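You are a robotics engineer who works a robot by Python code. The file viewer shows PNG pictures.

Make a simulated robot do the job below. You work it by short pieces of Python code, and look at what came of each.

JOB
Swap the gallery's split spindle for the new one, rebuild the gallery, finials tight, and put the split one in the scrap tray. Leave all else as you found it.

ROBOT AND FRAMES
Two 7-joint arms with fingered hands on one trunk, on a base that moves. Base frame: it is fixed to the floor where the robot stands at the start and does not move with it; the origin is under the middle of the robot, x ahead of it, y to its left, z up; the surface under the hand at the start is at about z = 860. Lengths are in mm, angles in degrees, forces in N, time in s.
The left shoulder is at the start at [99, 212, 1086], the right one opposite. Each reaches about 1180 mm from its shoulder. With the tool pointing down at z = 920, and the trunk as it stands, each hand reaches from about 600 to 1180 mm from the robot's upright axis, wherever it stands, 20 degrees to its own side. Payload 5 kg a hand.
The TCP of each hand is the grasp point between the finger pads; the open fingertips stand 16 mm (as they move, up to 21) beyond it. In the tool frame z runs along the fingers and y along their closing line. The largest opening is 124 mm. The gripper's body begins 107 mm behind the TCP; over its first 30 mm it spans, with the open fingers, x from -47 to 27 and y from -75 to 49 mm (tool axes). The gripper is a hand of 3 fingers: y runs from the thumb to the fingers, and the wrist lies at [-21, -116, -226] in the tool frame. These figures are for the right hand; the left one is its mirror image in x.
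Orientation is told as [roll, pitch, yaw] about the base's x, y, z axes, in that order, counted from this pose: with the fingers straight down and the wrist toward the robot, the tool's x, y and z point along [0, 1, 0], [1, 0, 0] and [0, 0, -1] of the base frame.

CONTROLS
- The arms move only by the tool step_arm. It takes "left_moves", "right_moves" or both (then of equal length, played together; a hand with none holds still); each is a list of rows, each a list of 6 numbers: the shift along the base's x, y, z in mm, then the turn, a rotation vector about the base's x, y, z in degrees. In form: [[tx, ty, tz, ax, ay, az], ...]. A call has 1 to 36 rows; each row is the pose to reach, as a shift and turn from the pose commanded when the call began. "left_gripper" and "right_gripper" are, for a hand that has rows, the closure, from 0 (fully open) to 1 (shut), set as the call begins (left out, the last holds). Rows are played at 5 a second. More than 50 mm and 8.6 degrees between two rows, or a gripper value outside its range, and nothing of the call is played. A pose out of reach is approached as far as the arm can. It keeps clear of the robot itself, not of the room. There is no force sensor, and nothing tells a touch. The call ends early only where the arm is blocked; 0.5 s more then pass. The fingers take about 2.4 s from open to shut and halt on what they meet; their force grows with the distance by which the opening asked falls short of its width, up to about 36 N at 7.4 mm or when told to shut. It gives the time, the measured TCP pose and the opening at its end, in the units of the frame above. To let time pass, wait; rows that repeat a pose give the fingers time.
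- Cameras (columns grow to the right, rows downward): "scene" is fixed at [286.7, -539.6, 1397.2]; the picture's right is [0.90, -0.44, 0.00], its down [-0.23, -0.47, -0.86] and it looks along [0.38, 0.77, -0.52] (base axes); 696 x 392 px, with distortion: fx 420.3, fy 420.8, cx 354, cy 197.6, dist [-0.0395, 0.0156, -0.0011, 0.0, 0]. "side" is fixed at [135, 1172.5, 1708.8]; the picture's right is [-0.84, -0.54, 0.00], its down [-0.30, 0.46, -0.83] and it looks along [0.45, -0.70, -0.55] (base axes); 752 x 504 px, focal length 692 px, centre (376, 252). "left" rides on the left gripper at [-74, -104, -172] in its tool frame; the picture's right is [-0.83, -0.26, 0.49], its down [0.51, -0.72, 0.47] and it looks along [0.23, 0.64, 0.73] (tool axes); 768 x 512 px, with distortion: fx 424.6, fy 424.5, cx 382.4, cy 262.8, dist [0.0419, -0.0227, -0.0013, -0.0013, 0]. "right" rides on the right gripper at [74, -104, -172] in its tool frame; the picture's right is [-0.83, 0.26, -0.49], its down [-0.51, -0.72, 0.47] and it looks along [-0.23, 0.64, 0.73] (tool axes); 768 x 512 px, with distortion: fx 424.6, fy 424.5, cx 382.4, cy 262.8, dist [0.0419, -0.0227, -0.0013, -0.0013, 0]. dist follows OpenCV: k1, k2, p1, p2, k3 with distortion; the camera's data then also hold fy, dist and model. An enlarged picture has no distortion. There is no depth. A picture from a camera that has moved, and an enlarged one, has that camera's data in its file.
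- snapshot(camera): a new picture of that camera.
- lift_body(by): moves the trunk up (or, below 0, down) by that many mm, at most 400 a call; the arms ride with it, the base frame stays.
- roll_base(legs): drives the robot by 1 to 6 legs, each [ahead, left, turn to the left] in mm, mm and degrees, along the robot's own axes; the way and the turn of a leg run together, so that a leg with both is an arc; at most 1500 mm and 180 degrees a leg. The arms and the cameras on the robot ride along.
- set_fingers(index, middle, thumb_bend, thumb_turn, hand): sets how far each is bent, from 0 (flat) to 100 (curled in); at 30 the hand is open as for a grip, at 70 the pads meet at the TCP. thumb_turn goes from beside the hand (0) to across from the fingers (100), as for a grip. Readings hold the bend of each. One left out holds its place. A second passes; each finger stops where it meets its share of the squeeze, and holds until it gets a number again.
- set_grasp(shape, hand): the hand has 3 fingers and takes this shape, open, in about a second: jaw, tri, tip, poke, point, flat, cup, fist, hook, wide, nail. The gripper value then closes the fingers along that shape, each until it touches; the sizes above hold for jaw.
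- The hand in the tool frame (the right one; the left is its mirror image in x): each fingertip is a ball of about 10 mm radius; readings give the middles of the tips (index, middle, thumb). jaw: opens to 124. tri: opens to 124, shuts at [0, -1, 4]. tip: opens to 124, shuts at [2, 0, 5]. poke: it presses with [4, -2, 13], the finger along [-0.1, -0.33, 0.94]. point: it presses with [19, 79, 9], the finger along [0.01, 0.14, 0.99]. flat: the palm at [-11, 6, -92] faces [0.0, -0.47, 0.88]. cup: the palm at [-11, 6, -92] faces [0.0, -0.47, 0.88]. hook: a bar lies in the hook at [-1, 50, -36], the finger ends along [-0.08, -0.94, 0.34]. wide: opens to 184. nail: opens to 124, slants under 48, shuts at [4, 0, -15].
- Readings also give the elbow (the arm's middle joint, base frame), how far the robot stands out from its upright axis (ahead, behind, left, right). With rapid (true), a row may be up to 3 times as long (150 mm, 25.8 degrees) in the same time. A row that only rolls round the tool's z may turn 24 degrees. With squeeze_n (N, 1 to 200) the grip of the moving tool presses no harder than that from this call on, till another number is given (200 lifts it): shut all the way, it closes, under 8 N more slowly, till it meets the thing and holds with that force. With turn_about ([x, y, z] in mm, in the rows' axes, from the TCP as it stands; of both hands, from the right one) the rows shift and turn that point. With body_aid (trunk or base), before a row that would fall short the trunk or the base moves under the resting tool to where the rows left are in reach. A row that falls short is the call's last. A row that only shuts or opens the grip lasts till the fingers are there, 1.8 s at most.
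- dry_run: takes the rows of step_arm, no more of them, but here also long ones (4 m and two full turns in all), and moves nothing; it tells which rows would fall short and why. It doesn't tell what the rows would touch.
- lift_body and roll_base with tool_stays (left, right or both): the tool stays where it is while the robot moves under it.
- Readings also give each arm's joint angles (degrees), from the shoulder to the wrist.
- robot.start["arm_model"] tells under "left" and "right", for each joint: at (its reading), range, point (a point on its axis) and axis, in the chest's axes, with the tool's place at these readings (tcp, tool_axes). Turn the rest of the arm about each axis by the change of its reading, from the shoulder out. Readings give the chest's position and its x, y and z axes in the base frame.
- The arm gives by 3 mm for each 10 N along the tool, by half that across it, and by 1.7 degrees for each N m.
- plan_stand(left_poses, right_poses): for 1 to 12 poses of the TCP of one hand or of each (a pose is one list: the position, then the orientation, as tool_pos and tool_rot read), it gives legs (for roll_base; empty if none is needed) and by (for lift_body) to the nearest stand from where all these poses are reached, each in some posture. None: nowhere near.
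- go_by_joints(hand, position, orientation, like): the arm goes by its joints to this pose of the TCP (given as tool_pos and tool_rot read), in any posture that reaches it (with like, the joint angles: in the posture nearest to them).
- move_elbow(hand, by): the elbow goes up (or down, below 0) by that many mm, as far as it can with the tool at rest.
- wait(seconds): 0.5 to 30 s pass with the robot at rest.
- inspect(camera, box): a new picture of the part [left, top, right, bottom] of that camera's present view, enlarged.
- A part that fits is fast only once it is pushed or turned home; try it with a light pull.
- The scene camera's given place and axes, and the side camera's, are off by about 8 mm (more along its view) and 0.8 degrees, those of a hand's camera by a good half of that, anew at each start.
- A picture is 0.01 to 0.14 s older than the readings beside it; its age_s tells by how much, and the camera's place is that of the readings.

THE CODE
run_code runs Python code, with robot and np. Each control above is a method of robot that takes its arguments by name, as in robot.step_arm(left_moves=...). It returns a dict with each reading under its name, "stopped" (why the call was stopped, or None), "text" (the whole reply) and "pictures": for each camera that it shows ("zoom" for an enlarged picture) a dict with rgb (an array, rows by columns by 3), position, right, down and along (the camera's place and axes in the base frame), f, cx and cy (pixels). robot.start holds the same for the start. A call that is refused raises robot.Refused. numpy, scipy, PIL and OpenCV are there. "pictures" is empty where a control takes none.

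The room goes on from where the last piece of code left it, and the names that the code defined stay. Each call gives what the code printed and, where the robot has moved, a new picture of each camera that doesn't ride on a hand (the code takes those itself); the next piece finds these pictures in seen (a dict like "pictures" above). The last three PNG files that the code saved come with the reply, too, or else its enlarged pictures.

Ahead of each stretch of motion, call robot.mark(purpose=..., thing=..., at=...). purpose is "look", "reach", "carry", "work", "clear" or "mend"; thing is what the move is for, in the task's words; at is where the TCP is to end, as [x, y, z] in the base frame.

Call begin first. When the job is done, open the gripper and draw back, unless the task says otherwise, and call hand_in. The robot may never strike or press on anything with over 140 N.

Request:
begin()

```text
The code runs in /workdir/runs/start0.
time_s: 0.0
left_tool_pos: [443.6, 652.5, 1095.7]
left_tool_rot: [0.0, 0.0, 0.0]
left_opening: 123.5
left_shape: jaw
left_bend: [30.0, 30.0, 30.0, 97.0]
left_fingertips: [[-9.3, 70.9, 3.7], [15.9, 71.5, 5.2], [0.2, -71.8, 2.0]]
left_joint angles: [21.6, 70.1, 69.0, 113.3, 84.5, -109.0, 4.9]
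left_elbow: [76.9, 671.7, 954.4]
right_tool_pos: [688.3, 86.0, 1101.8]
right_tool_rot: [0.1, 0.0, 0.0]
right_opening: 123.8
right_shape: jaw
right_bend: [30.0, 30.0, 30.0, 97.0]
right_fingertips: [[8.8, 71.0, 3.5], [-16.4, 71.1, 5.1], [0.3, -71.9, 1.6]]
right_joint angles: [126.6, 16.8, -59.4, 108.1, 59.4, -115.2, 74.7]
right_elbow: [567.4, -318.8, 1109.8]
trunk travel left (down, up): [-275.0, 288.0]
robot x, y, heading: [1.7, 1.7, 0.0]
stands out: [784.0, 297.0, 768.0, 403.0]
chest position: [82.4, 0.8, 1097.7]
chest axes: [[0.8074, 0.0, -0.59], [0.0, 1.0, 0.0], [0.59, 0.0, 0.8074]]
at 0 s; pictures: scene, side
```

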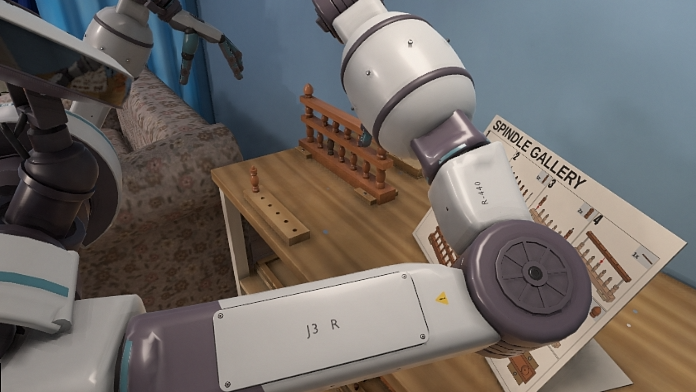

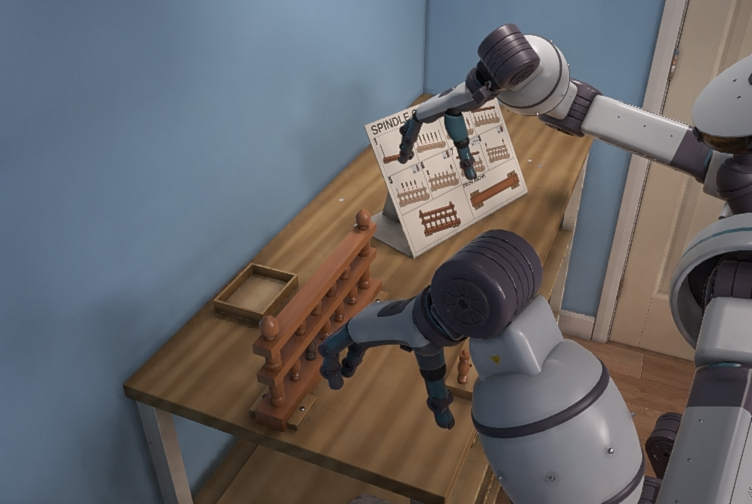

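```python
from PIL import Image
import os
def save(p,name):
    Image.fromarray(np.asarray(p['rgb']).astype(np.uint8)).save(name)
print(robot.start.keys())
r=robot.inspect(camera='side',box=[350,90,540,265]); save(r['pictures']['zoom'],'a.png'); print(r['text'])
r=robot.inspect(camera='scene',box=[410,105,696,392]); save(r['pictures']['zoom'],'b.png')
r=robot.inspect(camera='scene',box=[230,70,430,250]); save(r['pictures']['zoom'],'c.png')
print(robot.start['arm_model'])
```

```text
dict_keys(['stopped', 'text', 'time_s', 'left_tool_pos', 'left_tool_rot', 'left_opening', 'left_shape', 'left_bend', 'left_fingertips', 'left_joint angles', 'left_elbow', 'right_tool_pos', 'right_tool_rot', 'right_opening', 'right_shape', 'right_bend', 'right_fingertips', 'right_joint angles', 'right_elbow', 'trunk travel left (down, up)', 'robot x, y, heading', 'stands out', 'chest position', 'chest axes', 'pictures', 'arm_model'])
2.88 times; it has an f, cx and cy of its own
{'left': {'at': [21.57, 70.09, 68.96, 113.32, 84.55, -109.02, 4.87], 'range': [[-66.0, 170.0], [-23.0, 147.0], [-147.0, 147.0], [2.0, 144.0], [-164.0, 164.0], [-115.0, 115.0], [-172.0, 172.0]], 'point': [[20.0, 127.9, 0.0], [20.0, 211.7, 0.0], [38.0, 346.7, -45.4], [80.3, 673.0, -117.4], [79.0, 697.1, 26.3], [67.3, 673.0, 325.4], [120.0, 673.0, 309.5]], 'axis': [[0.0, -1.0, 0.0], [0.93, 0.0, 0.3676], [-0.1252, -0.9402, 0.3167], [0.9921, -0.1223, 0.0291], [0.0391, 0.0804, -0.996], [-0.0246, -0.9964, -0.0814], [-0.9571, 0.0, 0.2897]], 'slides': [False, False, False, False, False, False, False], 'tcp': [293.9, 651.6, 211.7], 'tool_axes': [[0.0, 1.0, 0.0001], [0.8074, -0.0001, 0.5901], [0.5901, 0.0, -0.8074]]}, 'right': {'at': [126.62, 16.81, -59.38, 108.11, 59.41, -115.17, 74.68], 'range': [[-66.0, 170.0], [-23.0, 147.0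], [-147.0, 147.0], [2.0, 144.0], [-164.0, 164.0], [-115.0, 115.0], [-172.0, 172.0]], 'point': [[20.0, -128.0, 0.0], [20.0, -211.7, 0.0], [130.3, -253.2, 81.9], [383.8, -320.5, 293.2], [361.2, -197.9, 368.6], [259.8, 64.3, 474.4], [312.4, 64.3, 458.5]], 'axis': [[0.0, -1.0, 0.0], [0.5965, 0.0, -0.8026], [0.7683, -0.2893, 0.571], [-0.6316, -0.4875, 0.6028], [-0.3377, 0.8729, 0.3522], [0.2794, -0.2644, 0.9231], [0.9571, 0.0, -0.2897]], 'slides': [False, False, False, False, False, False, False], 'tcp': [486.3, 85.6, 360.7], 'tool_axes': [[0.0001, 1.0, 0.0001], [0.8074, -0.0001, 0.5901], [0.5901, 0.0, -0.8074]]}}
at 0 s; pictures: a.png, b.png, c.png
```

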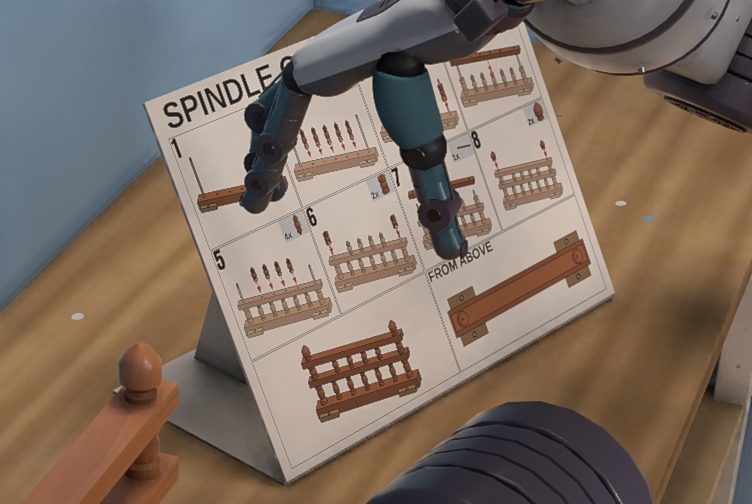

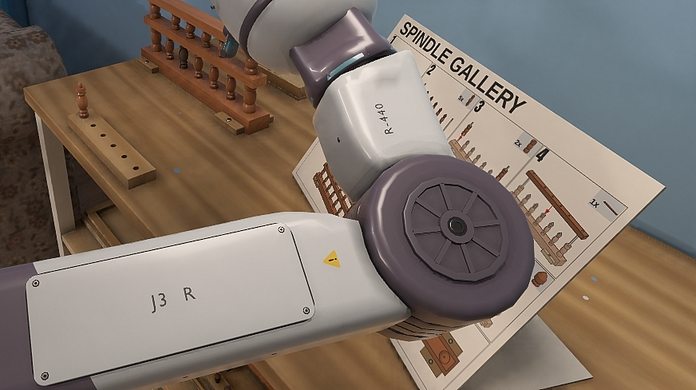

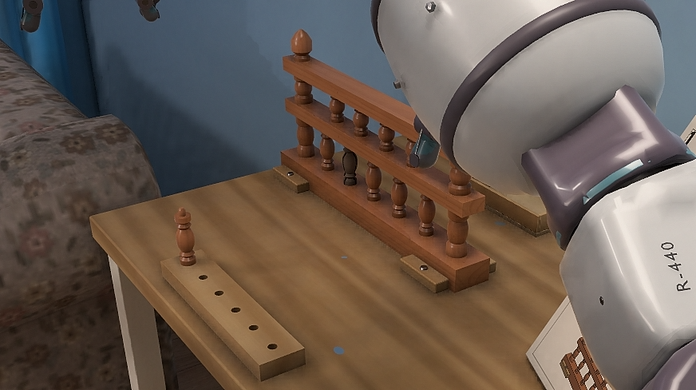

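```python
rl=robot.snapshot(camera='left'); save(rl['pictures']['left'],'a.png'); 
rr=robot.snapshot(camera='right'); save(rr['pictures']['right'],'b.png')
print({k:v for k,v in rl['pictures']['left'].items() if k!='rgb'})
print({k:v for k,v in rr['pictures']['right'].items() if k!='rgb'})
r=robot.inspect(camera='side',box=[200,195,420,440]); save(r['pictures']['zoom'],'c.png')
print({k:v for k,v in r['pictures']['zoom'].items() if k!='rgb'})
print({k:{kk:vv for kk,vv in v.items() if kk!='rgb'} for k,v in robot.start['pictures'].items()})
```

```text
{'position': array([ 340.1,  577.2, 1265.1]), 'right': array([-0.2629, -0.8294, -0.493 ]), 'down': array([-0.721 ,  0.5084, -0.4708]), 'along': array([ 0.6411,  0.2316, -0.7317]), 'f': 424.6, 'cx': 382.4, 'cy': 262.8, 'fy': 424.5, 'dist': array([ 0.0419, -0.0227, -0.0013, -0.0013,  0.    ]), 'model': 'radial', 'age_s': 0.12}
{'position': array([ 583.8,  160. , 1272.3]), 'right': array([ 0.2618, -0.8306,  0.4916]), 'down': array([-0.7223, -0.5064, -0.471 ]), 'along': array([ 0.6402, -0.2318, -0.7325]), 'f': 424.6, 'cx': 382.4, 'cy': 262.8, 'fy': 424.5, 'dist': array([ 0.0419, -0.0227, -0.0013, -0.0013,  0.    ]), 'model': 'radial', 'age_s': 0.135}
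{'position': array([ 135. , 1172.5, 1708.8]), 'right': array([-0.8392, -0.5438,  0.    ]), 'down': array([-0.2999,  0.4629, -0.8342]), 'along': array([ 0.4536, -0.7001, -0.5515]), 'f': 1424.3, 'cx': 511.8, 'cy': 117.3, 'age_s': 0.109}
{'scene': {'position': array([ 286.7, -539.6, 1397.2]), 'right': array([ 0.8986, -0.4387,  0.    ]), 'down': array([-0.2273, -0.4655, -0.8554]), 'along': array([ 0.3753,  0.7687, -0.518 ]), 'f': 420.3, 'cx': 354.0, 'cy': 197.6, 'fy': 420.8, 'dist': array([-0.0395,  0.0156, -0.0011,  0.    ,  0.    ]), 'model': 'radial', 'age_s': 0.114}, 'right': {'position': array([ 583.8,  160. , 1272.3]), 'right': array([ 0.2618, -0.8306,  0.4916]), 'down': array([-0.7223, -0.5064, -0.471 ]), 'along': array([ 0.6402, -0.2318, -0.7325]), 'f': 424.6, 'cx': 382.4, 'cy': 262.8, 'fy': 424.5, 'dist': array([ 0.0419, -0.0227, -0.0013, -0.0013,  0.    ]), 'model': 'radial', 'age_s': 0.135}, 'left': {'position': array([ 340.1,  577.2, 1265.1]), 'right': array([-0.2629, -0.8294, -0.493 ]), 'down': array([-0.721 ,  0.5084, -0.4708]), 'along': array([ 0.6411,  0.2316, -0.7317]), 'f': 424.6, 'cx': 382.4, 'cy': 262.8, 'fy': 424.5, 'dist': array([ 0.0419, -0.0227, -0.0013, -0.0013,  0.    ]), 'model': 'radial', 'age_s': 0.12}, 'side': {'position': array([ 135. , 1172.5, 1708.8]), 'right': array([-0.8392, -0.5438,  0.    ]), 'down': array([-0.2999,  0.4629, -0.8342]), 'along': array([ 0.4536, -0.7001, -0.5515]), 'f': 692.4, 'cx': 376.0, 'cy': 252.0, 'age_s': 0.109}}
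at 0 s; pictures: a.png, b.png, c.png
```

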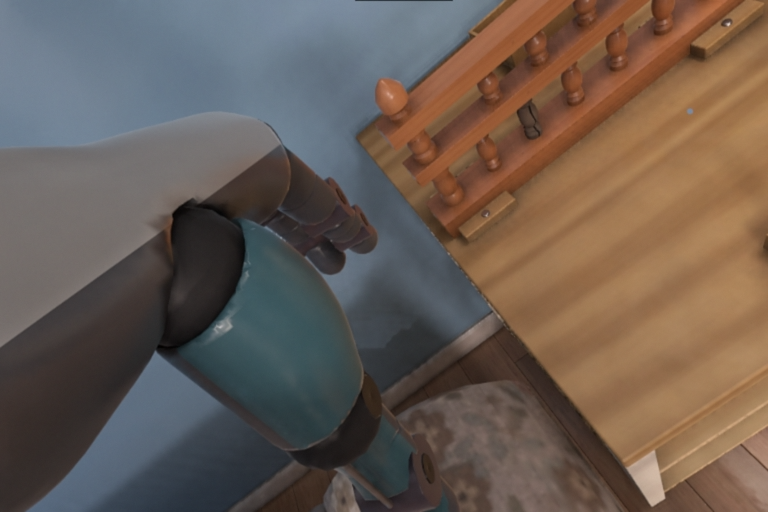

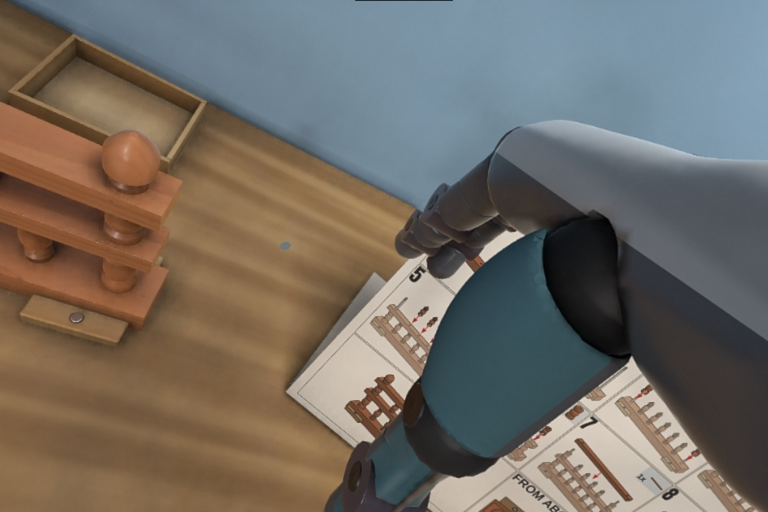

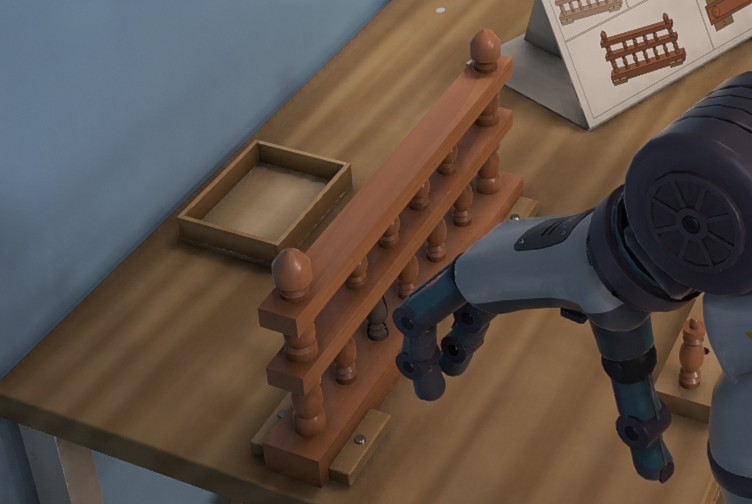

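```python
r=robot.inspect(camera='side',box=[365,100,490,184]); save(r['pictures']['zoom'],'a.png')
r=robot.inspect(camera='side',box=[385,140,510,224]); save(r['pictures']['zoom'],'b.png')
r=robot.inspect(camera='side',box=[405,165,530,249]); save(r['pictures']['zoom'],'c.png')
```

```text
at 0 s; pictures: a.png, b.png, c.png
```

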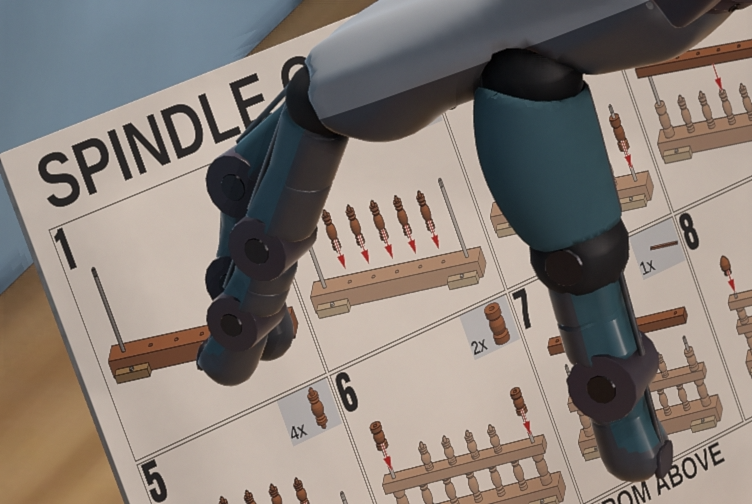

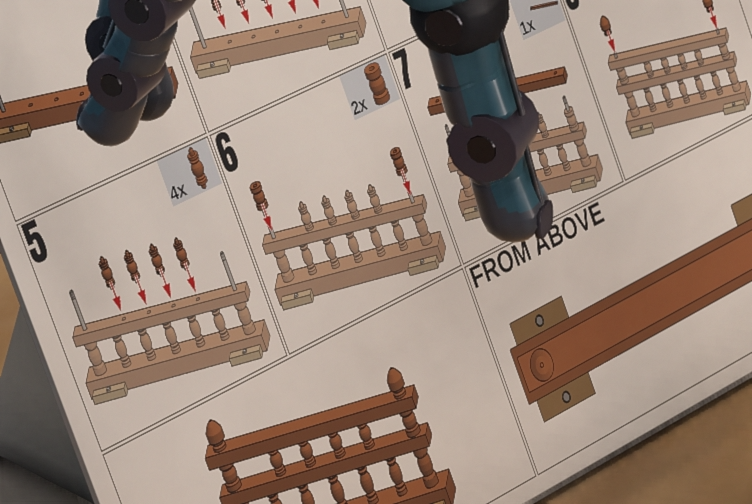

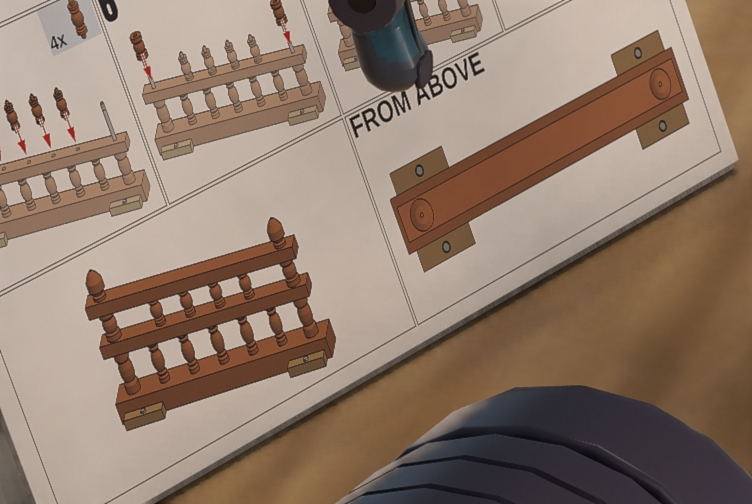

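```python
r=robot.inspect(camera='scene',box=[515,175,675,310]); save(r['pictures']['zoom'],'a.png')
r=robot.inspect(camera='right',box=[500,340,768,512]); save(r['pictures']['zoom'],'b.png')
r=robot.inspect(camera='right',box=[290,260,480,450]); save(r['pictures']['zoom'],'c.png')
```

```text
at 0 s; pictures: a.png, b.png, c.png
```

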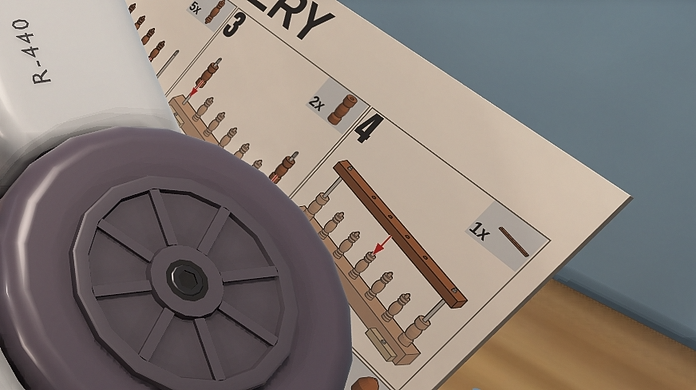

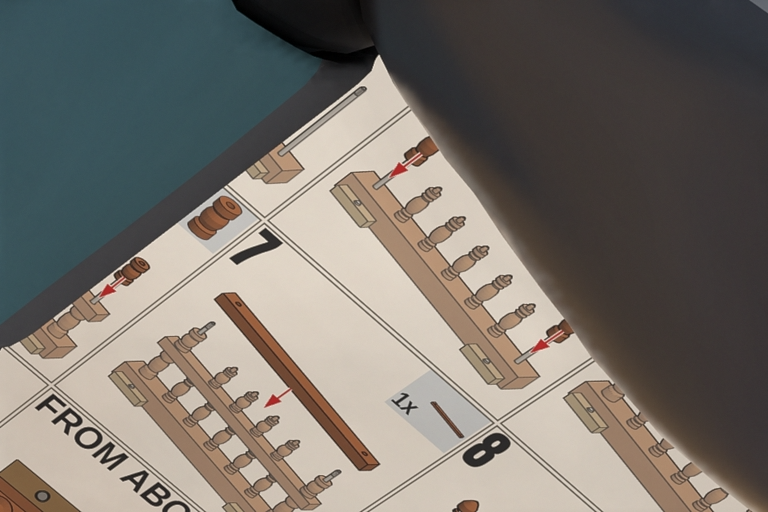

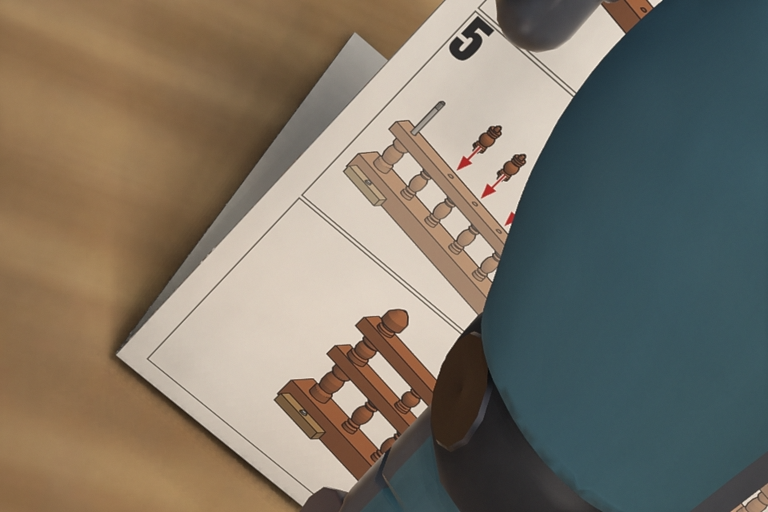

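```python
import cv2, pickle
from scipy.spatial.transform import Rotation as Rot
from scipy.optimize import least_squares
np.set_printoptions(precision=2,suppress=True,linewidth=160)
P={}
def zoom(cam,box,name,fn=None):
    r=robot.inspect(camera=cam,box=[int(b) for b in box]); p=dict(r['pictures']['zoom']); p['cam']=cam
    P[name]=p
    if fn: save(p,fn)
    return p
zoom('scene',[290,75,406,140],'s1','a.png')
zoom('scene',[295,115,411,180],'s2','b.png')
zoom('scene',[320,145,436,210],'s3','c.png')
for k in ['s1','s2','s3']: print({kk:v for kk,v in P[k].items() if kk!='rgb'})
```

```text
{'position': array([ 286.7, -539.6, 1397.2]), 'right': array([ 0.9 , -0.44,  0.  ]), 'down': array([-0.23, -0.47, -0.86]), 'along': array([ 0.38,  0.77, -0.52]), 'f': 2507.1, 'cx': 383.9, 'cy': 732.8, 'age_s': 0.114, 'cam': 'scene'}
{'position': array([ 286.7, -539.6, 1397.2]), 'right': array([ 0.9 , -0.44,  0.  ]), 'down': array([-0.23, -0.47, -0.86]), 'along': array([ 0.38,  0.77, -0.52]), 'f': 2516.7, 'cx': 354.1, 'cy': 494.5, 'age_s': 0.114, 'cam': 'scene'}
{'position': array([ 286.7, -539.6, 1397.2]), 'right': array([ 0.9 , -0.44,  0.  ]), 'down': array([-0.23, -0.47, -0.86]), 'along': array([ 0.38,  0.77, -0.52]), 'f': 2517.3, 'cx': 203.7, 'cy': 314.9, 'age_s': 0.114, 'cam': 'scene'}
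at 0 s; pictures: a.png, b.png, c.png
```

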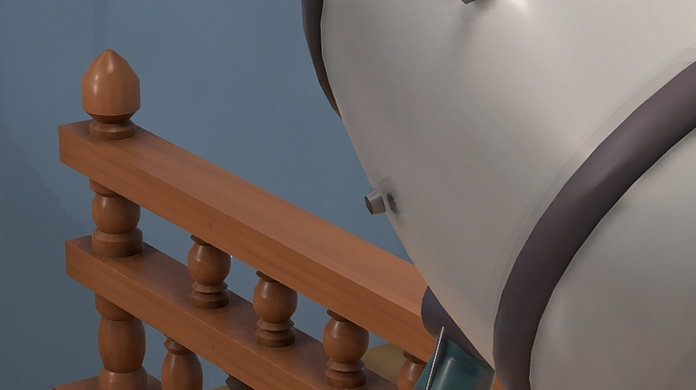

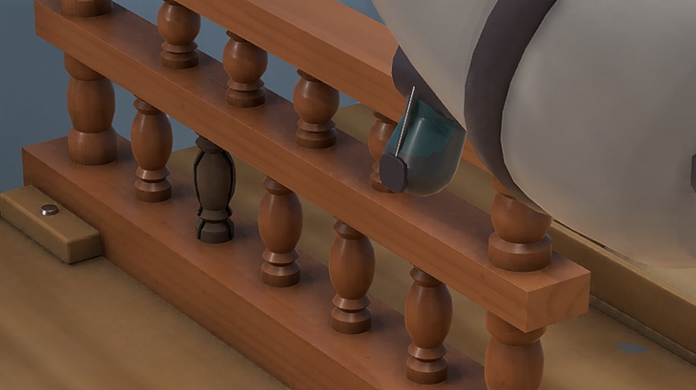

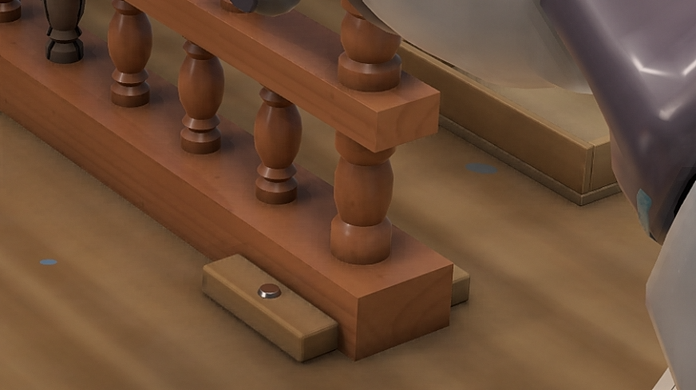

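```python
zoom('left',[360,60,630,240],'l1','a.png')
zoom('left',[500,0,768,178],'l2','b.png')
zoom('right',[0,120,345,350],'r1','c.png')
for k in ['l1','l2','r1']: print({kk:v for kk,v in P[k].items() if kk!='rgb'})
```

```text
{'position': array([ 340.1,  577.2, 1265.1]), 'right': array([-0.26, -0.83, -0.49]), 'down': array([-0.72,  0.51, -0.47]), 'along': array([ 0.64,  0.23, -0.73]), 'f': 1218.2, 'cx': 64.2, 'cy': 576.1, 'age_s': 0.12, 'cam': 'left'}
{'position': array([ 340.1,  577.2, 1265.1]), 'right': array([-0.26, -0.83, -0.49]), 'down': array([-0.72,  0.51, -0.47]), 'along': array([ 0.64,  0.23, -0.73]), 'f': 1236.9, 'cx': -338.3, 'cy': 753.5, 'age_s': 0.12, 'cam': 'left'}
{'position': array([ 583.8,  160. , 1272.3]), 'right': array([ 0.26, -0.83,  0.49]), 'down': array([-0.72, -0.51, -0.47]), 'along': array([ 0.64, -0.23, -0.73]), 'f': 949.3, 'cx': 843.7, 'cy': 317.3, 'age_s': 0.135, 'cam': 'right'}
at 0 s; pictures: a.png, b.png, c.png
```

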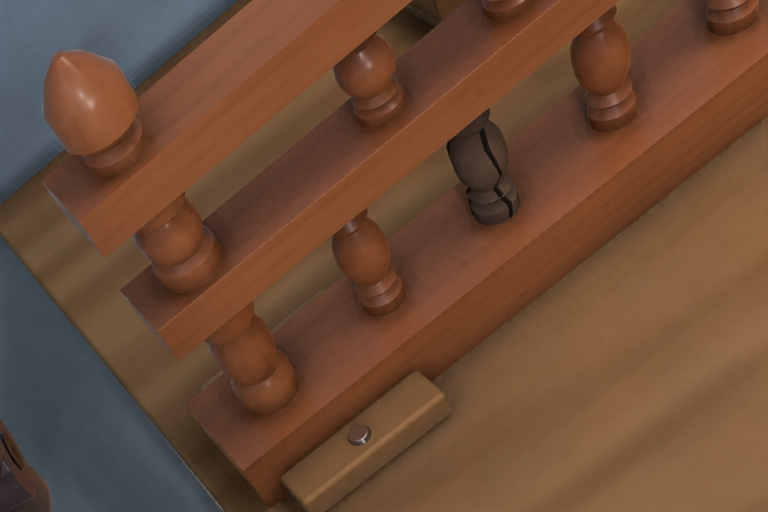

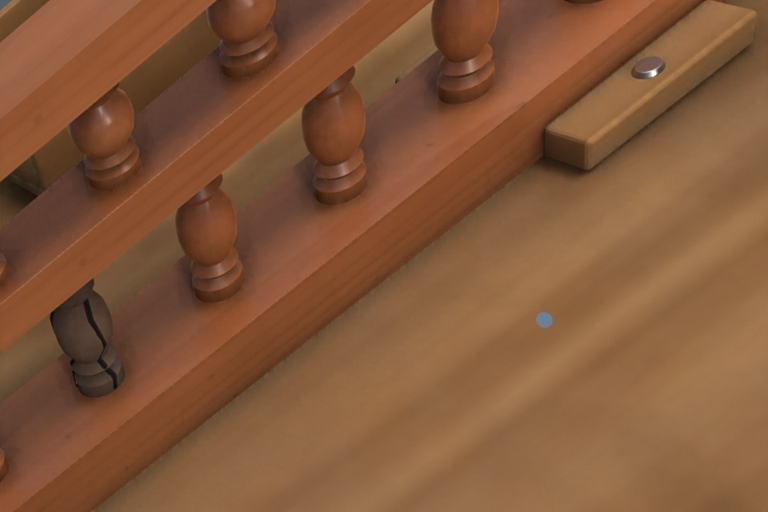

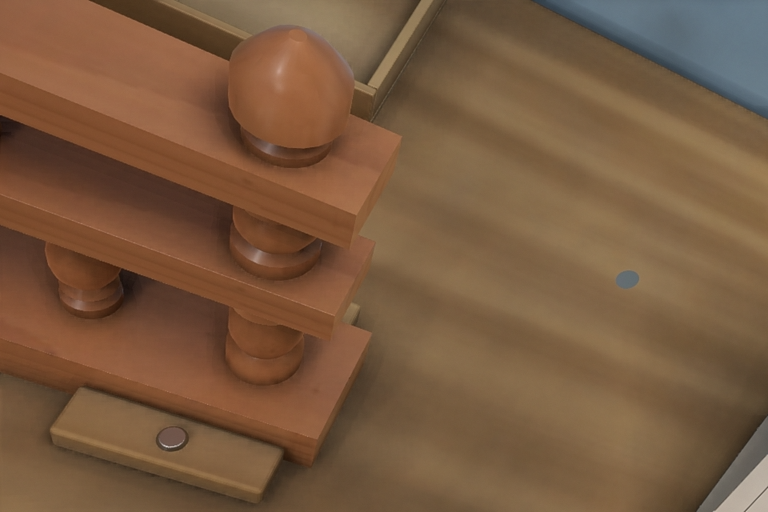

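```python
zoom('scene',[205,155,365,250],'s4','a.png')
zoom('side',[215,305,405,435],'d1','b.png')
zoom('side',[290,200,440,320],'d2','c.png')
for k in ['s4','d1','d2']: print({kk:v for kk,v in P[k].items() if kk!='rgb'})
```

```text
{'position': array([ 286.7, -539.6, 1397.2]), 'right': array([ 0.9 , -0.44,  0.  ]), 'down': array([-0.23, -0.47, -0.86]), 'along': array([ 0.38,  0.77, -0.52]), 'f': 1715.8, 'cx': 631.2, 'cy': 174.1, 'age_s': 0.114, 'cam': 'scene'}
{'position': array([ 135. , 1172.5, 1708.8]), 'right': array([-0.84, -0.54,  0.  ]), 'down': array([-0.3 ,  0.46, -0.83]), 'along': array([ 0.45, -0.7 , -0.55]), 'f': 2684.2, 'cx': 631.9, 'cy': -205.5, 'age_s': 0.109, 'cam': 'side'}
{'position': array([ 135. , 1172.5, 1708.8]), 'right': array([-0.84, -0.54,  0.  ]), 'down': array([-0.3 ,  0.46, -0.83]), 'along': array([ 0.45, -0.7 , -0.55]), 'f': 2907.9, 'cx': 422.2, 'cy': 218.4, 'age_s': 0.109, 'cam': 'side'}
at 0 s; pictures: a.png, b.png, c.png
```

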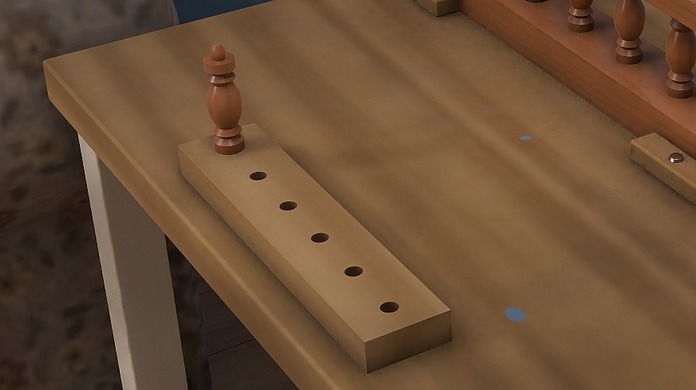

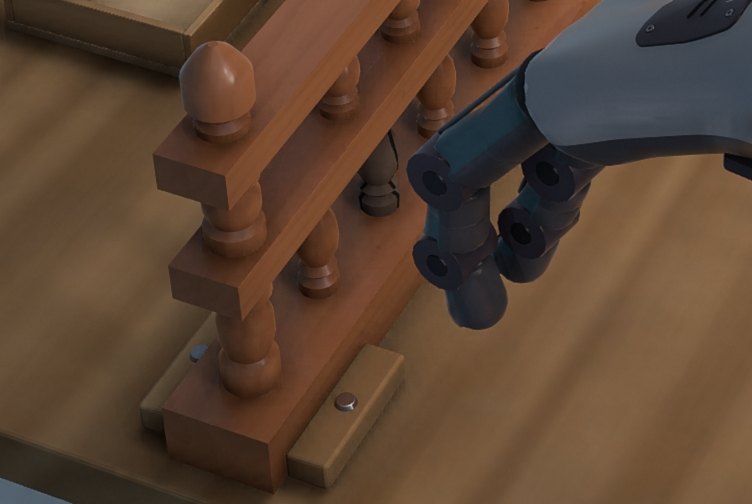

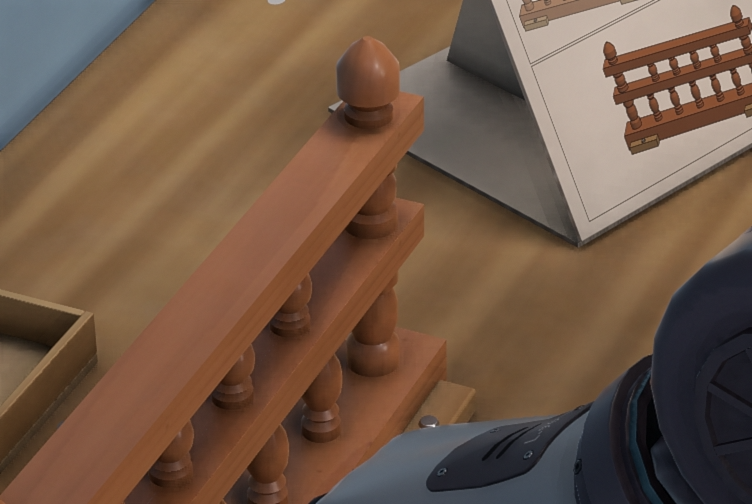

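```python
def camR(p): 
    M=np.array([p['right'],p['down'],p['along']],float).T
    U,S,Vt=np.linalg.svd(M); return U@Vt
CAL={c:np.zeros(6) for c in ['scene','side','left','right']}   # camera-frame shift (mm), rotvec (deg)
def campose(p,cal=None):
    c=(cal or CAL)[p['cam']]
    R=camR(p); return np.array(p['position'],float)+R@c[:3], R@Rot.from_rotvec(np.radians(c[3:6])).as_matrix()
def proj(p,X,cal=None):
    o,R=campose(p,cal); q=(np.atleast_2d(X)-o)@R
    x=q[:,0]/q[:,2]; y=q[:,1]/q[:,2]
    if 'dist' in p and p['dist'] is not None:
        k1,k2,p1,p2,k3=p['dist']; r2=x*x+y*y; f=1+k1*r2+k2*r2**2+k3*r2**3
        x,y=x*f+2*p1*x*y+p2*(r2+2*x*x), y*f+p1*(r2+2*y*y)+2*p2*x*y
    return np.c_[p['cx']+p['f']*x,p['cy']+p.get('fy',p['f'])*y]
def ray(p,u,v,cal=None):
    o,R=campose(p,cal)
    K=np.array([[p['f'],0,p['cx']],[0,p.get('fy',p['f']),p['cy']],[0,0,1]])
    d=p.get('dist'); 
    xy=cv2.undistortPoints(np.array([[[u,v]]],float),K,np.array(d,float) if d is not None else None)[0,0]
    w=R@np.array([xy[0],xy[1],1]); return o,w/np.linalg.norm(w)
def onz(p,u,v,z):
    o,w=ray(p,u,v); return o+w*(z-o[2])/w[2]
def tri(obs):
    A=np.zeros((3,3)); b=np.zeros(3); rs=[]
    for n,u,v in obs:
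        o,w=ray(P[n],u,v); M=np.eye(3)-np.outer(w,w); A+=M; b+=M@o; rs.append((o,M))
    X=np.linalg.solve(A,b); return X,[round(float(np.linalg.norm(M@(X-o))),2) for o,M in rs]
OBS=[('s1','fin L',108,49),('s1','top L tf',59,125),('s1','top L bf',60,161),('s1','mid L tf',65,241),('s1','mid L bf',66,274),
('s2','base L tf',22,148),('s2','scrL',49,209),('s2','mid R tf',527,292),('s2','mid R bf',526,332),('s2','mid R tb',590,272),('s2','mid R bb',588,312),
('s3','mid R tf',378,111),('s3','mid R bf',377,152),('s3','mid R tb',440,92),('s3','mid R bb',438,132),('s3','base R tf',358,298),('s3','base R bf',355,360),('s3','base R tb',453,265),('s3','base R bb',449,325),('s3','scrR',269,290),('s3','spot1',48,262),('s3','spot2',481,168),
('s4','spot1',526,138),('s4','scrR',676,157),
('l1','fin L',64,55),('l1','top L tb',44,182),('l1','top L tf',82,227),('l1','top L bf',105,256),('l1','mid L tb',122,290),('l1','mid L tf',160,334),('l1','mid L bf',178,358),('l1','base L tb',191,409),('l1','base L tf',243,471),('l1','base L bf',268,505),('l1','scrL',359,434),
('l2','scrR',648,66),('l2','spot1',544,320),
('r1','fin R',297,31),('r1','top R tb',402,137),('r1','top R tf',357,212),('r1','top R bf',349,248),('r1','mid R tb',375,241),('r1','mid R tf',335,316),('r1','mid R bf',329,341),('r1','base R tb',372,333),('r1','base R tf',318,436),('r1','base R bf',309,465),('r1','scrR',172,437),('r1','spot2',627,279),
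('d1','fin L',217,43),('d1','top L tb',153,153),('d1','top L tf',224,176),('d1','top L bf',227,209),('d1','top L bb',158,187),('d1','mid L tb',169,265),('d1','mid L tf',238,289),('d1','mid L bf',240,319),('d1','mid L bb',173,297),('d1','base L tb',163,408),('d1','base L tf',269,444),('d1','base L bf',273,492),('d1','base L bb',168,455),('d1','scrL',346,400),
('d2','fin R',366,37),('d2','top R tf',423,97),('d2','top R bf',423,129),('d2','mid R tf',424,205),('d2','mid R bf',423,235),('d2','base R tf',446,342),('d2','scrR',428,421)]
G=dict(x=760,y=330,z=860,yaw=0,Lb=190,Wb=22,Hb=30,Lr=185,Wr=15,m0=90,m1=105,t0=145,t1=160,rod=165,fin=200,su=150,sv=32,sz=14,s1x=650,s1y=250,s2x=850,s2y=100)
def gw(u,v,h,g=None):
    g=g or G; a=np.radians(g['yaw']); U=np.array([-np.sin(a),np.cos(a),0]); V=np.array([np.cos(a),np.sin(a),0])
    return np.array([g['x'],g['y'],g['z']])+u*U+v*V+np.array([0,0,h])   # u to the left, v away from robot
def gpt(n,g):
    t=n.split()
    if t[0]=='fin': return gw(g['rod']*(1 if t[1]=='L' else -1),0,g['fin'],g)
    if t[0] in('scrL','scrR'): return gw(g['su']*(1 if t[0]=='scrL' else -1),-g['sv'],g['sz'],g)
    if t[0]=='spot1': return np.array([g['s1x'],g['s1y'],g['z']])
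    if t[0]=='spot2': return np.array([g['s2x'],g['s2y'],g['z']])
    s=1 if t[1]=='L' else -1; f=-1 if t[2][1]=='f' else 1; top=t[2][0]=='t'
    if t[0]=='base': return gw(s*g['Lb'],f*g['Wb'],g['Hb'] if top else 0,g)
    if t[0]=='mid': return gw(s*g['Lr'],f*g['Wr'],g['m1'] if top else g['m0'],g)
    if t[0]=='top': return gw(s*g['Lr'],f*g['Wr'],g['t1'] if top else g['t0'],g)
def fit():
    keys=list(G); cams=list(CAL)
    def un(x): return dict(zip(keys,x[:len(keys)])),{c:x[len(keys)+6*i:len(keys)+6*i+6] for i,c in enumerate(cams)}
    def res(x):
        g,cal=un(x); r=[]
        for n,pt,u,v in OBS: r+=list((proj(P[n],gpt(pt,g),cal)[0]-[u,v])/1.2)
        for c in cams:
            s=(5,0.5) if c in('scene','side') else (2.7,0.28)
            r+=list(cal[c][:3]/s[0])+list(cal[c][3:]/s[1])
        return np.array(r)
    x0=np.r_[[G[k] for k in keys],np.concatenate([CAL[c] for c in cams])]
    s=least_squares(res,x0,loss='soft_l1'); g,cal=un(s.x)
    sd=np.sqrt(np.diag(np.linalg.inv(s.jac.T@s.jac)))
    G.update(g); CAL.update(cal)
    print({k:(round(G[k],1),round(sd[i],1)) for i,k in enumerate(keys)}); print(CAL)
    r=res(s.x)[:2*len(OBS)].reshape(-1,2)*1.2; print('rms',np.sqrt((r**2).mean()))
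    for o,e in zip(OBS,r):
        if np.abs(e).max()>2.5: print(o,e)
fit()
```

```text
{'x': (np.float64(723.4), np.float64(3.0)), 'y': (np.float64(417.5), np.float64(2.4)), 'z': (np.float64(859.4), np.float64(3.6)), 'yaw': (np.float64(9.3), np.float64(0.2)), 'Lb': (np.float64(200.5), np.float64(0.9)), 'Wb': (np.float64(24.7), np.float64(0.2)), 'Hb': (np.float64(28.3), np.float64(0.5)), 'Lr': (np.float64(195.5), np.float64(0.8)), 'Wr': (np.float64(15.7), np.float64(0.2)), 'm0': (np.float64(89.9), np.float64(0.6)), 'm1': (np.float64(107.2), np.float64(0.6)), 't0': (np.float64(148.5), np.float64(0.8)), 't1': (np.float64(165.6), np.float64(0.9)), 'rod': (np.float64(169.9), np.float64(0.8)), 'fin': (np.float64(206.5), np.float64(1.1)), 'su': (np.float64(155.8), np.float64(0.7)), 'sv': (np.float64(35.6), np.float64(0.4)), 'sz': (np.float64(14.7), np.float64(0.5)), 's1x': (np.float64(649.5), np.float64(2.8)), 's1y': (np.float64(342.0), np.float64(2.4)), 's2x': (np.float64(812.8), np.float64(3.5)), 's2y': (np.float64(249.5), np.float64(3.2))}
{'scene': array([-0.71, -6.47,  2.84,  0.2 ,  0.39, -0.49]), 'side': array([ 4.43, -1.09, -1.1 , -0.23,  0.2 ,  0.33]), 'left': array([-1.81,  0.69, -0.42, -0.18,  0.05,  0.17]), 'right': array([ 1.33,  1.54,  4.93,  0.11,  0.09, -0.04])}
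rms 25.121490400516446
('s3', 'spot2', 481, 168) [  2.46 110.6 ]
('l1', 'fin L', 64, 55) [-3.18  0.23]
('l1', 'top L tf', 82, 227) [-0.83 -4.79]
('l1', 'base L tb', 191, 409) [-3.01 -4.12]
('r1', 'spot2', 627, 279) [-275.6    -0.03]
('d1', 'fin L', 217, 43) [-3.06 -1.23]
at 0 s; pictures: none, as the robot has not moved
```

```python
OBS=[o for o in OBS if not(o[0]=='s3' and o[1]=='spot2')]
fit()
def wg(X):
    a=np.radians(G['yaw']); d=np.array(X)-[G['x'],G['y'],G['z']]
    return np.array([-np.sin(a)*d[0]+np.cos(a)*d[1],np.cos(a)*d[0]+np.sin(a)*d[1],d[2]])
Z=G['z']
def onv(p,u,v,vv=0):
    o,w=ray(p,u,v); a=wg(o); b=wg(o+w)-a; t=(vv-a[1])/b[1]; return a+t*b
print('lower spindles belly s2',[onv(P['s2'],*q) for q in [(152,137),(214,177),(280,217),(352,261),(427,310)]])
print('upper',[onv(P['s2'],*q) for q in [(179,18),(245,57),(315,98)]],[onv(P['s1'],*q) for q in [(209,264),(275,299),(346,339)]])
print('rack corners bottom',onz(P['s4'],366,373,Z),onz(P['s4'],451,340,Z),onz(P['s4'],180,173,Z))
for h in (18,20,22): print(h,onz(P['s4'],365,343,Z+h),onz(P['s4'],451,311,Z+h),onz(P['s4'],178,146,Z+h),onz(P['s4'],256,123,Z+h))
print('holes',[onz(P['s4'],*q,Z+20) for q in [(229,147),(258,176),(288,206),(320,238),(353,271),(389,307)]])
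for c in ['scene','side','left','right']:
    P[c+'0']=dict(robot.start['pictures'][c]); P[c+'0']['cam']=c
print('table', onz(P['s4'],43,62,Z), onz(P['s4'],340,390,Z), onz(P['side0'],124,384,Z), onz(P['side0'],446,497,Z), onz(P['side0'],425,93,Z),onz(P['left0'],358,137,Z),onz(P['left0'],628,462,Z))
print('tray top side',[onz(P['side0'],*q,Z+28) for q in [(215,301),(253,263),(298,274),(263,315)]])
print('tray top right',[onz(P['right0'],*q,Z+28) for q in [(9,92),(75,35),(206,102),(168,163)]])
print('sheet',onz(P['side0'],414,258,Z),onz(P['side0'],527,192,Z),onz(P['right0'],287,392,Z),onz(P['right0'],375,273,Z))
print('sheet top',tri([('side0',365,123),('scene0',498,114)]))
```

```text
{'x': (np.float64(723.2), np.float64(3.0)), 'y': (np.float64(417.3), np.float64(2.4)), 'z': (np.float64(859.7), np.float64(3.6)), 'yaw': (np.float64(9.3), np.float64(0.2)), 'Lb': (np.float64(200.6), np.float64(0.9)), 'Wb': (np.float64(24.7), np.float64(0.2)), 'Hb': (np.float64(28.4), np.float64(0.4)), 'Lr': (np.float64(195.6), np.float64(0.9)), 'Wr': (np.float64(15.7), np.float64(0.2)), 'm0': (np.float64(90.0), np.float64(0.6)), 'm1': (np.float64(107.2), np.float64(0.6)), 't0': (np.float64(148.5), np.float64(0.8)), 't1': (np.float64(165.7), np.float64(0.9)), 'rod': (np.float64(170.0), np.float64(0.8)), 'fin': (np.float64(206.5), np.float64(1.1)), 'su': (np.float64(155.8), np.float64(0.7)), 'sv': (np.float64(35.5), np.float64(0.4)), 'sz': (np.float64(14.8), np.float64(0.4)), 's1x': (np.float64(649.6), np.float64(2.8)), 's1y': (np.float64(341.8), np.float64(2.4)), 's2x': (np.float64(889.9), np.float64(3.8)), 's2y': (np.float64(145.1), np.float64(3.0))}
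{'scene': array([ 0.81, -5.35,  3.91,  0.28,  0.32, -0.55]), 'side': array([ 5.01, -0.87, -1.29, -0.2 ,  0.19,  0.33]), 'left': array([-1.81,  0.71, -0.75, -0.16,  0.06,  0.14]), 'right': array([1.12, 1.6 , 4.22, 0.08, 0.22, 0.05])}
rms 1.0612806371499215
('l1', 'fin L', 64, 55) [-2.94  0.15]
('l1', 'top L tf', 82, 227) [-0.76 -4.79]
('l1', 'base L tb', 191, 409) [-3.13 -4.02]
('d1', 'fin L', 217, 43) [-3.01 -1.28]
lower spindles belly s2 [array([111.88,   0.  ,  60.34]), array([56.09,  0.  , 59.69]), array([ 0.43,  0.  , 60.32]), array([-56.23,   0.  ,  60.78]), array([-111.28,    0.  ,   59.77])]
upper [array([ 83.9 ,   0.  , 129.37]), array([ 28.08,   0.  , 128.19]), array([-27.25,   0.  , 127.2 ])] [array([ 84.46,   0.  , 126.33]), array([ 28.28,   0.  , 127.16]), array([-28.06,   0.  , 126.92])]
rack corners bottom [480.9  152.45 859.72] [530.31 160.51 859.72] [441.94 390.47 859.72]
18 [481.99 153.46 877.72] [531.35 161.08 877.72] [443.27 391.77 877.72] [493.57 399.86 877.72]
20 [481.26 150.82 879.72] [530.43 158.42 879.72] [442.68 388.22 879.72] [492.79 396.28 879.72]
22 [480.52 148.18 881.72] [529.51 155.75 881.72] [442.1  384.68 881.72] [492.01 392.7  881.72]
holes [array([470.12, 374.15, 879.72]), array([476.73, 333.63, 879.72]), array([483.19, 294.02, 879.72]), array([489.69, 254.12, 879.72]), array([496.02, 215.31, 879.72]), array([502.52, 175.46, 879.72])]
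table [392.36 576.14 859.72] [464.59 144.66 859.72] [966.4  674.85 859.72] [390.51 580.5  859.72] [1202.57 -808.43  859.72] [960.55 671.41 859.72] [389.78 577.32 859.72]
tray top side [array([969.1 , 443.  , 887.72]), array([992.96, 304.48, 887.72]), array([888.79, 285.41, 887.72]), array([862.3 , 426.25, 887.72])]
tray top right [array([862.39, 423.78, 887.72]), array([969.54, 440.6 , 887.72]), array([992.14, 306.05, 887.72]), array([885.1 , 287.8 , 887.72])]
sheet [737.48  71.75 859.72] [ 644.27 -341.02  859.72] [737.88  73.1  859.72] [924.22  30.63 859.72]
sheet top (array([ 883.15,   38.3 , 1128.09]), [1.87, 1.87])
at 0 s; pictures: none, as the robot has not moved
```

```python
zoom('scene',[225,160,289,205],'s5','a.png')
zoom('side',[330,200,400,250],'d3','b.png')
zoom('scene',[40,60,300,330],'s6','c.png')
for k in ['s5','d3','s6']: print({kk:v for kk,v in P[k].items() if kk!='rgb'})
for q in [(190,290),(130,295),(240,280)]: print(onz(P['scene0'],*q,0))
print(wg([0,0,0]),wg([470,374,878]),wg([502.5,175.5,878]),wg([927,364,860]),wg([392,577,860]),wg([962,672,860]),wg([737,72,860]),wg([883,38,1128]))
```

```text
{'position': array([ 286.7, -539.6, 1397.2]), 'right': array([ 0.9 , -0.44,  0.  ]), 'down': array([-0.23, -0.47, -0.86]), 'along': array([ 0.38,  0.77, -0.52]), 'f': 3624.4, 'cx': 1186.8, 'cy': 324.8, 'age_s': 0.114, 'cam': 'scene'}
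{'position': array([ 135. , 1172.5, 1708.8]), 'right': array([-0.84, -0.54,  0.  ]), 'down': array([-0.3 ,  0.46, -0.83]), 'along': array([ 0.45, -0.7 , -0.55]), 'f': 6979.0, 'cx': 486.9, 'cy': 524.2, 'age_s': 0.109, 'cam': 'side'}
{'position': array([ 286.7, -539.6, 1397.2]), 'right': array([ 0.9 , -0.44,  0.  ]), 'down': array([-0.23, -0.47, -0.86]), 'along': array([ 0.38,  0.77, -0.52]), 'f': 595.0, 'cx': 513.3, 'cy': 197.8, 'age_s': 0.114, 'cam': 'scene'}
[ 250.23 1121.2     0.  ]
[  -9.79 1204.13    0.  ]
[ 481.42 1090.92    0.  ]
[-295.11 -781.06 -859.72] [  -1.83 -256.88   18.28] [-202.98 -256.83   18.28] [-85.43 192.52   0.28] [ 211.09 -301.11    0.28] [212.89 276.75   0.28] [-342.95  -42.1     0.28] [-400.06   96.5   268.28]
at 0 s; pictures: a.png, b.png, c.png
```

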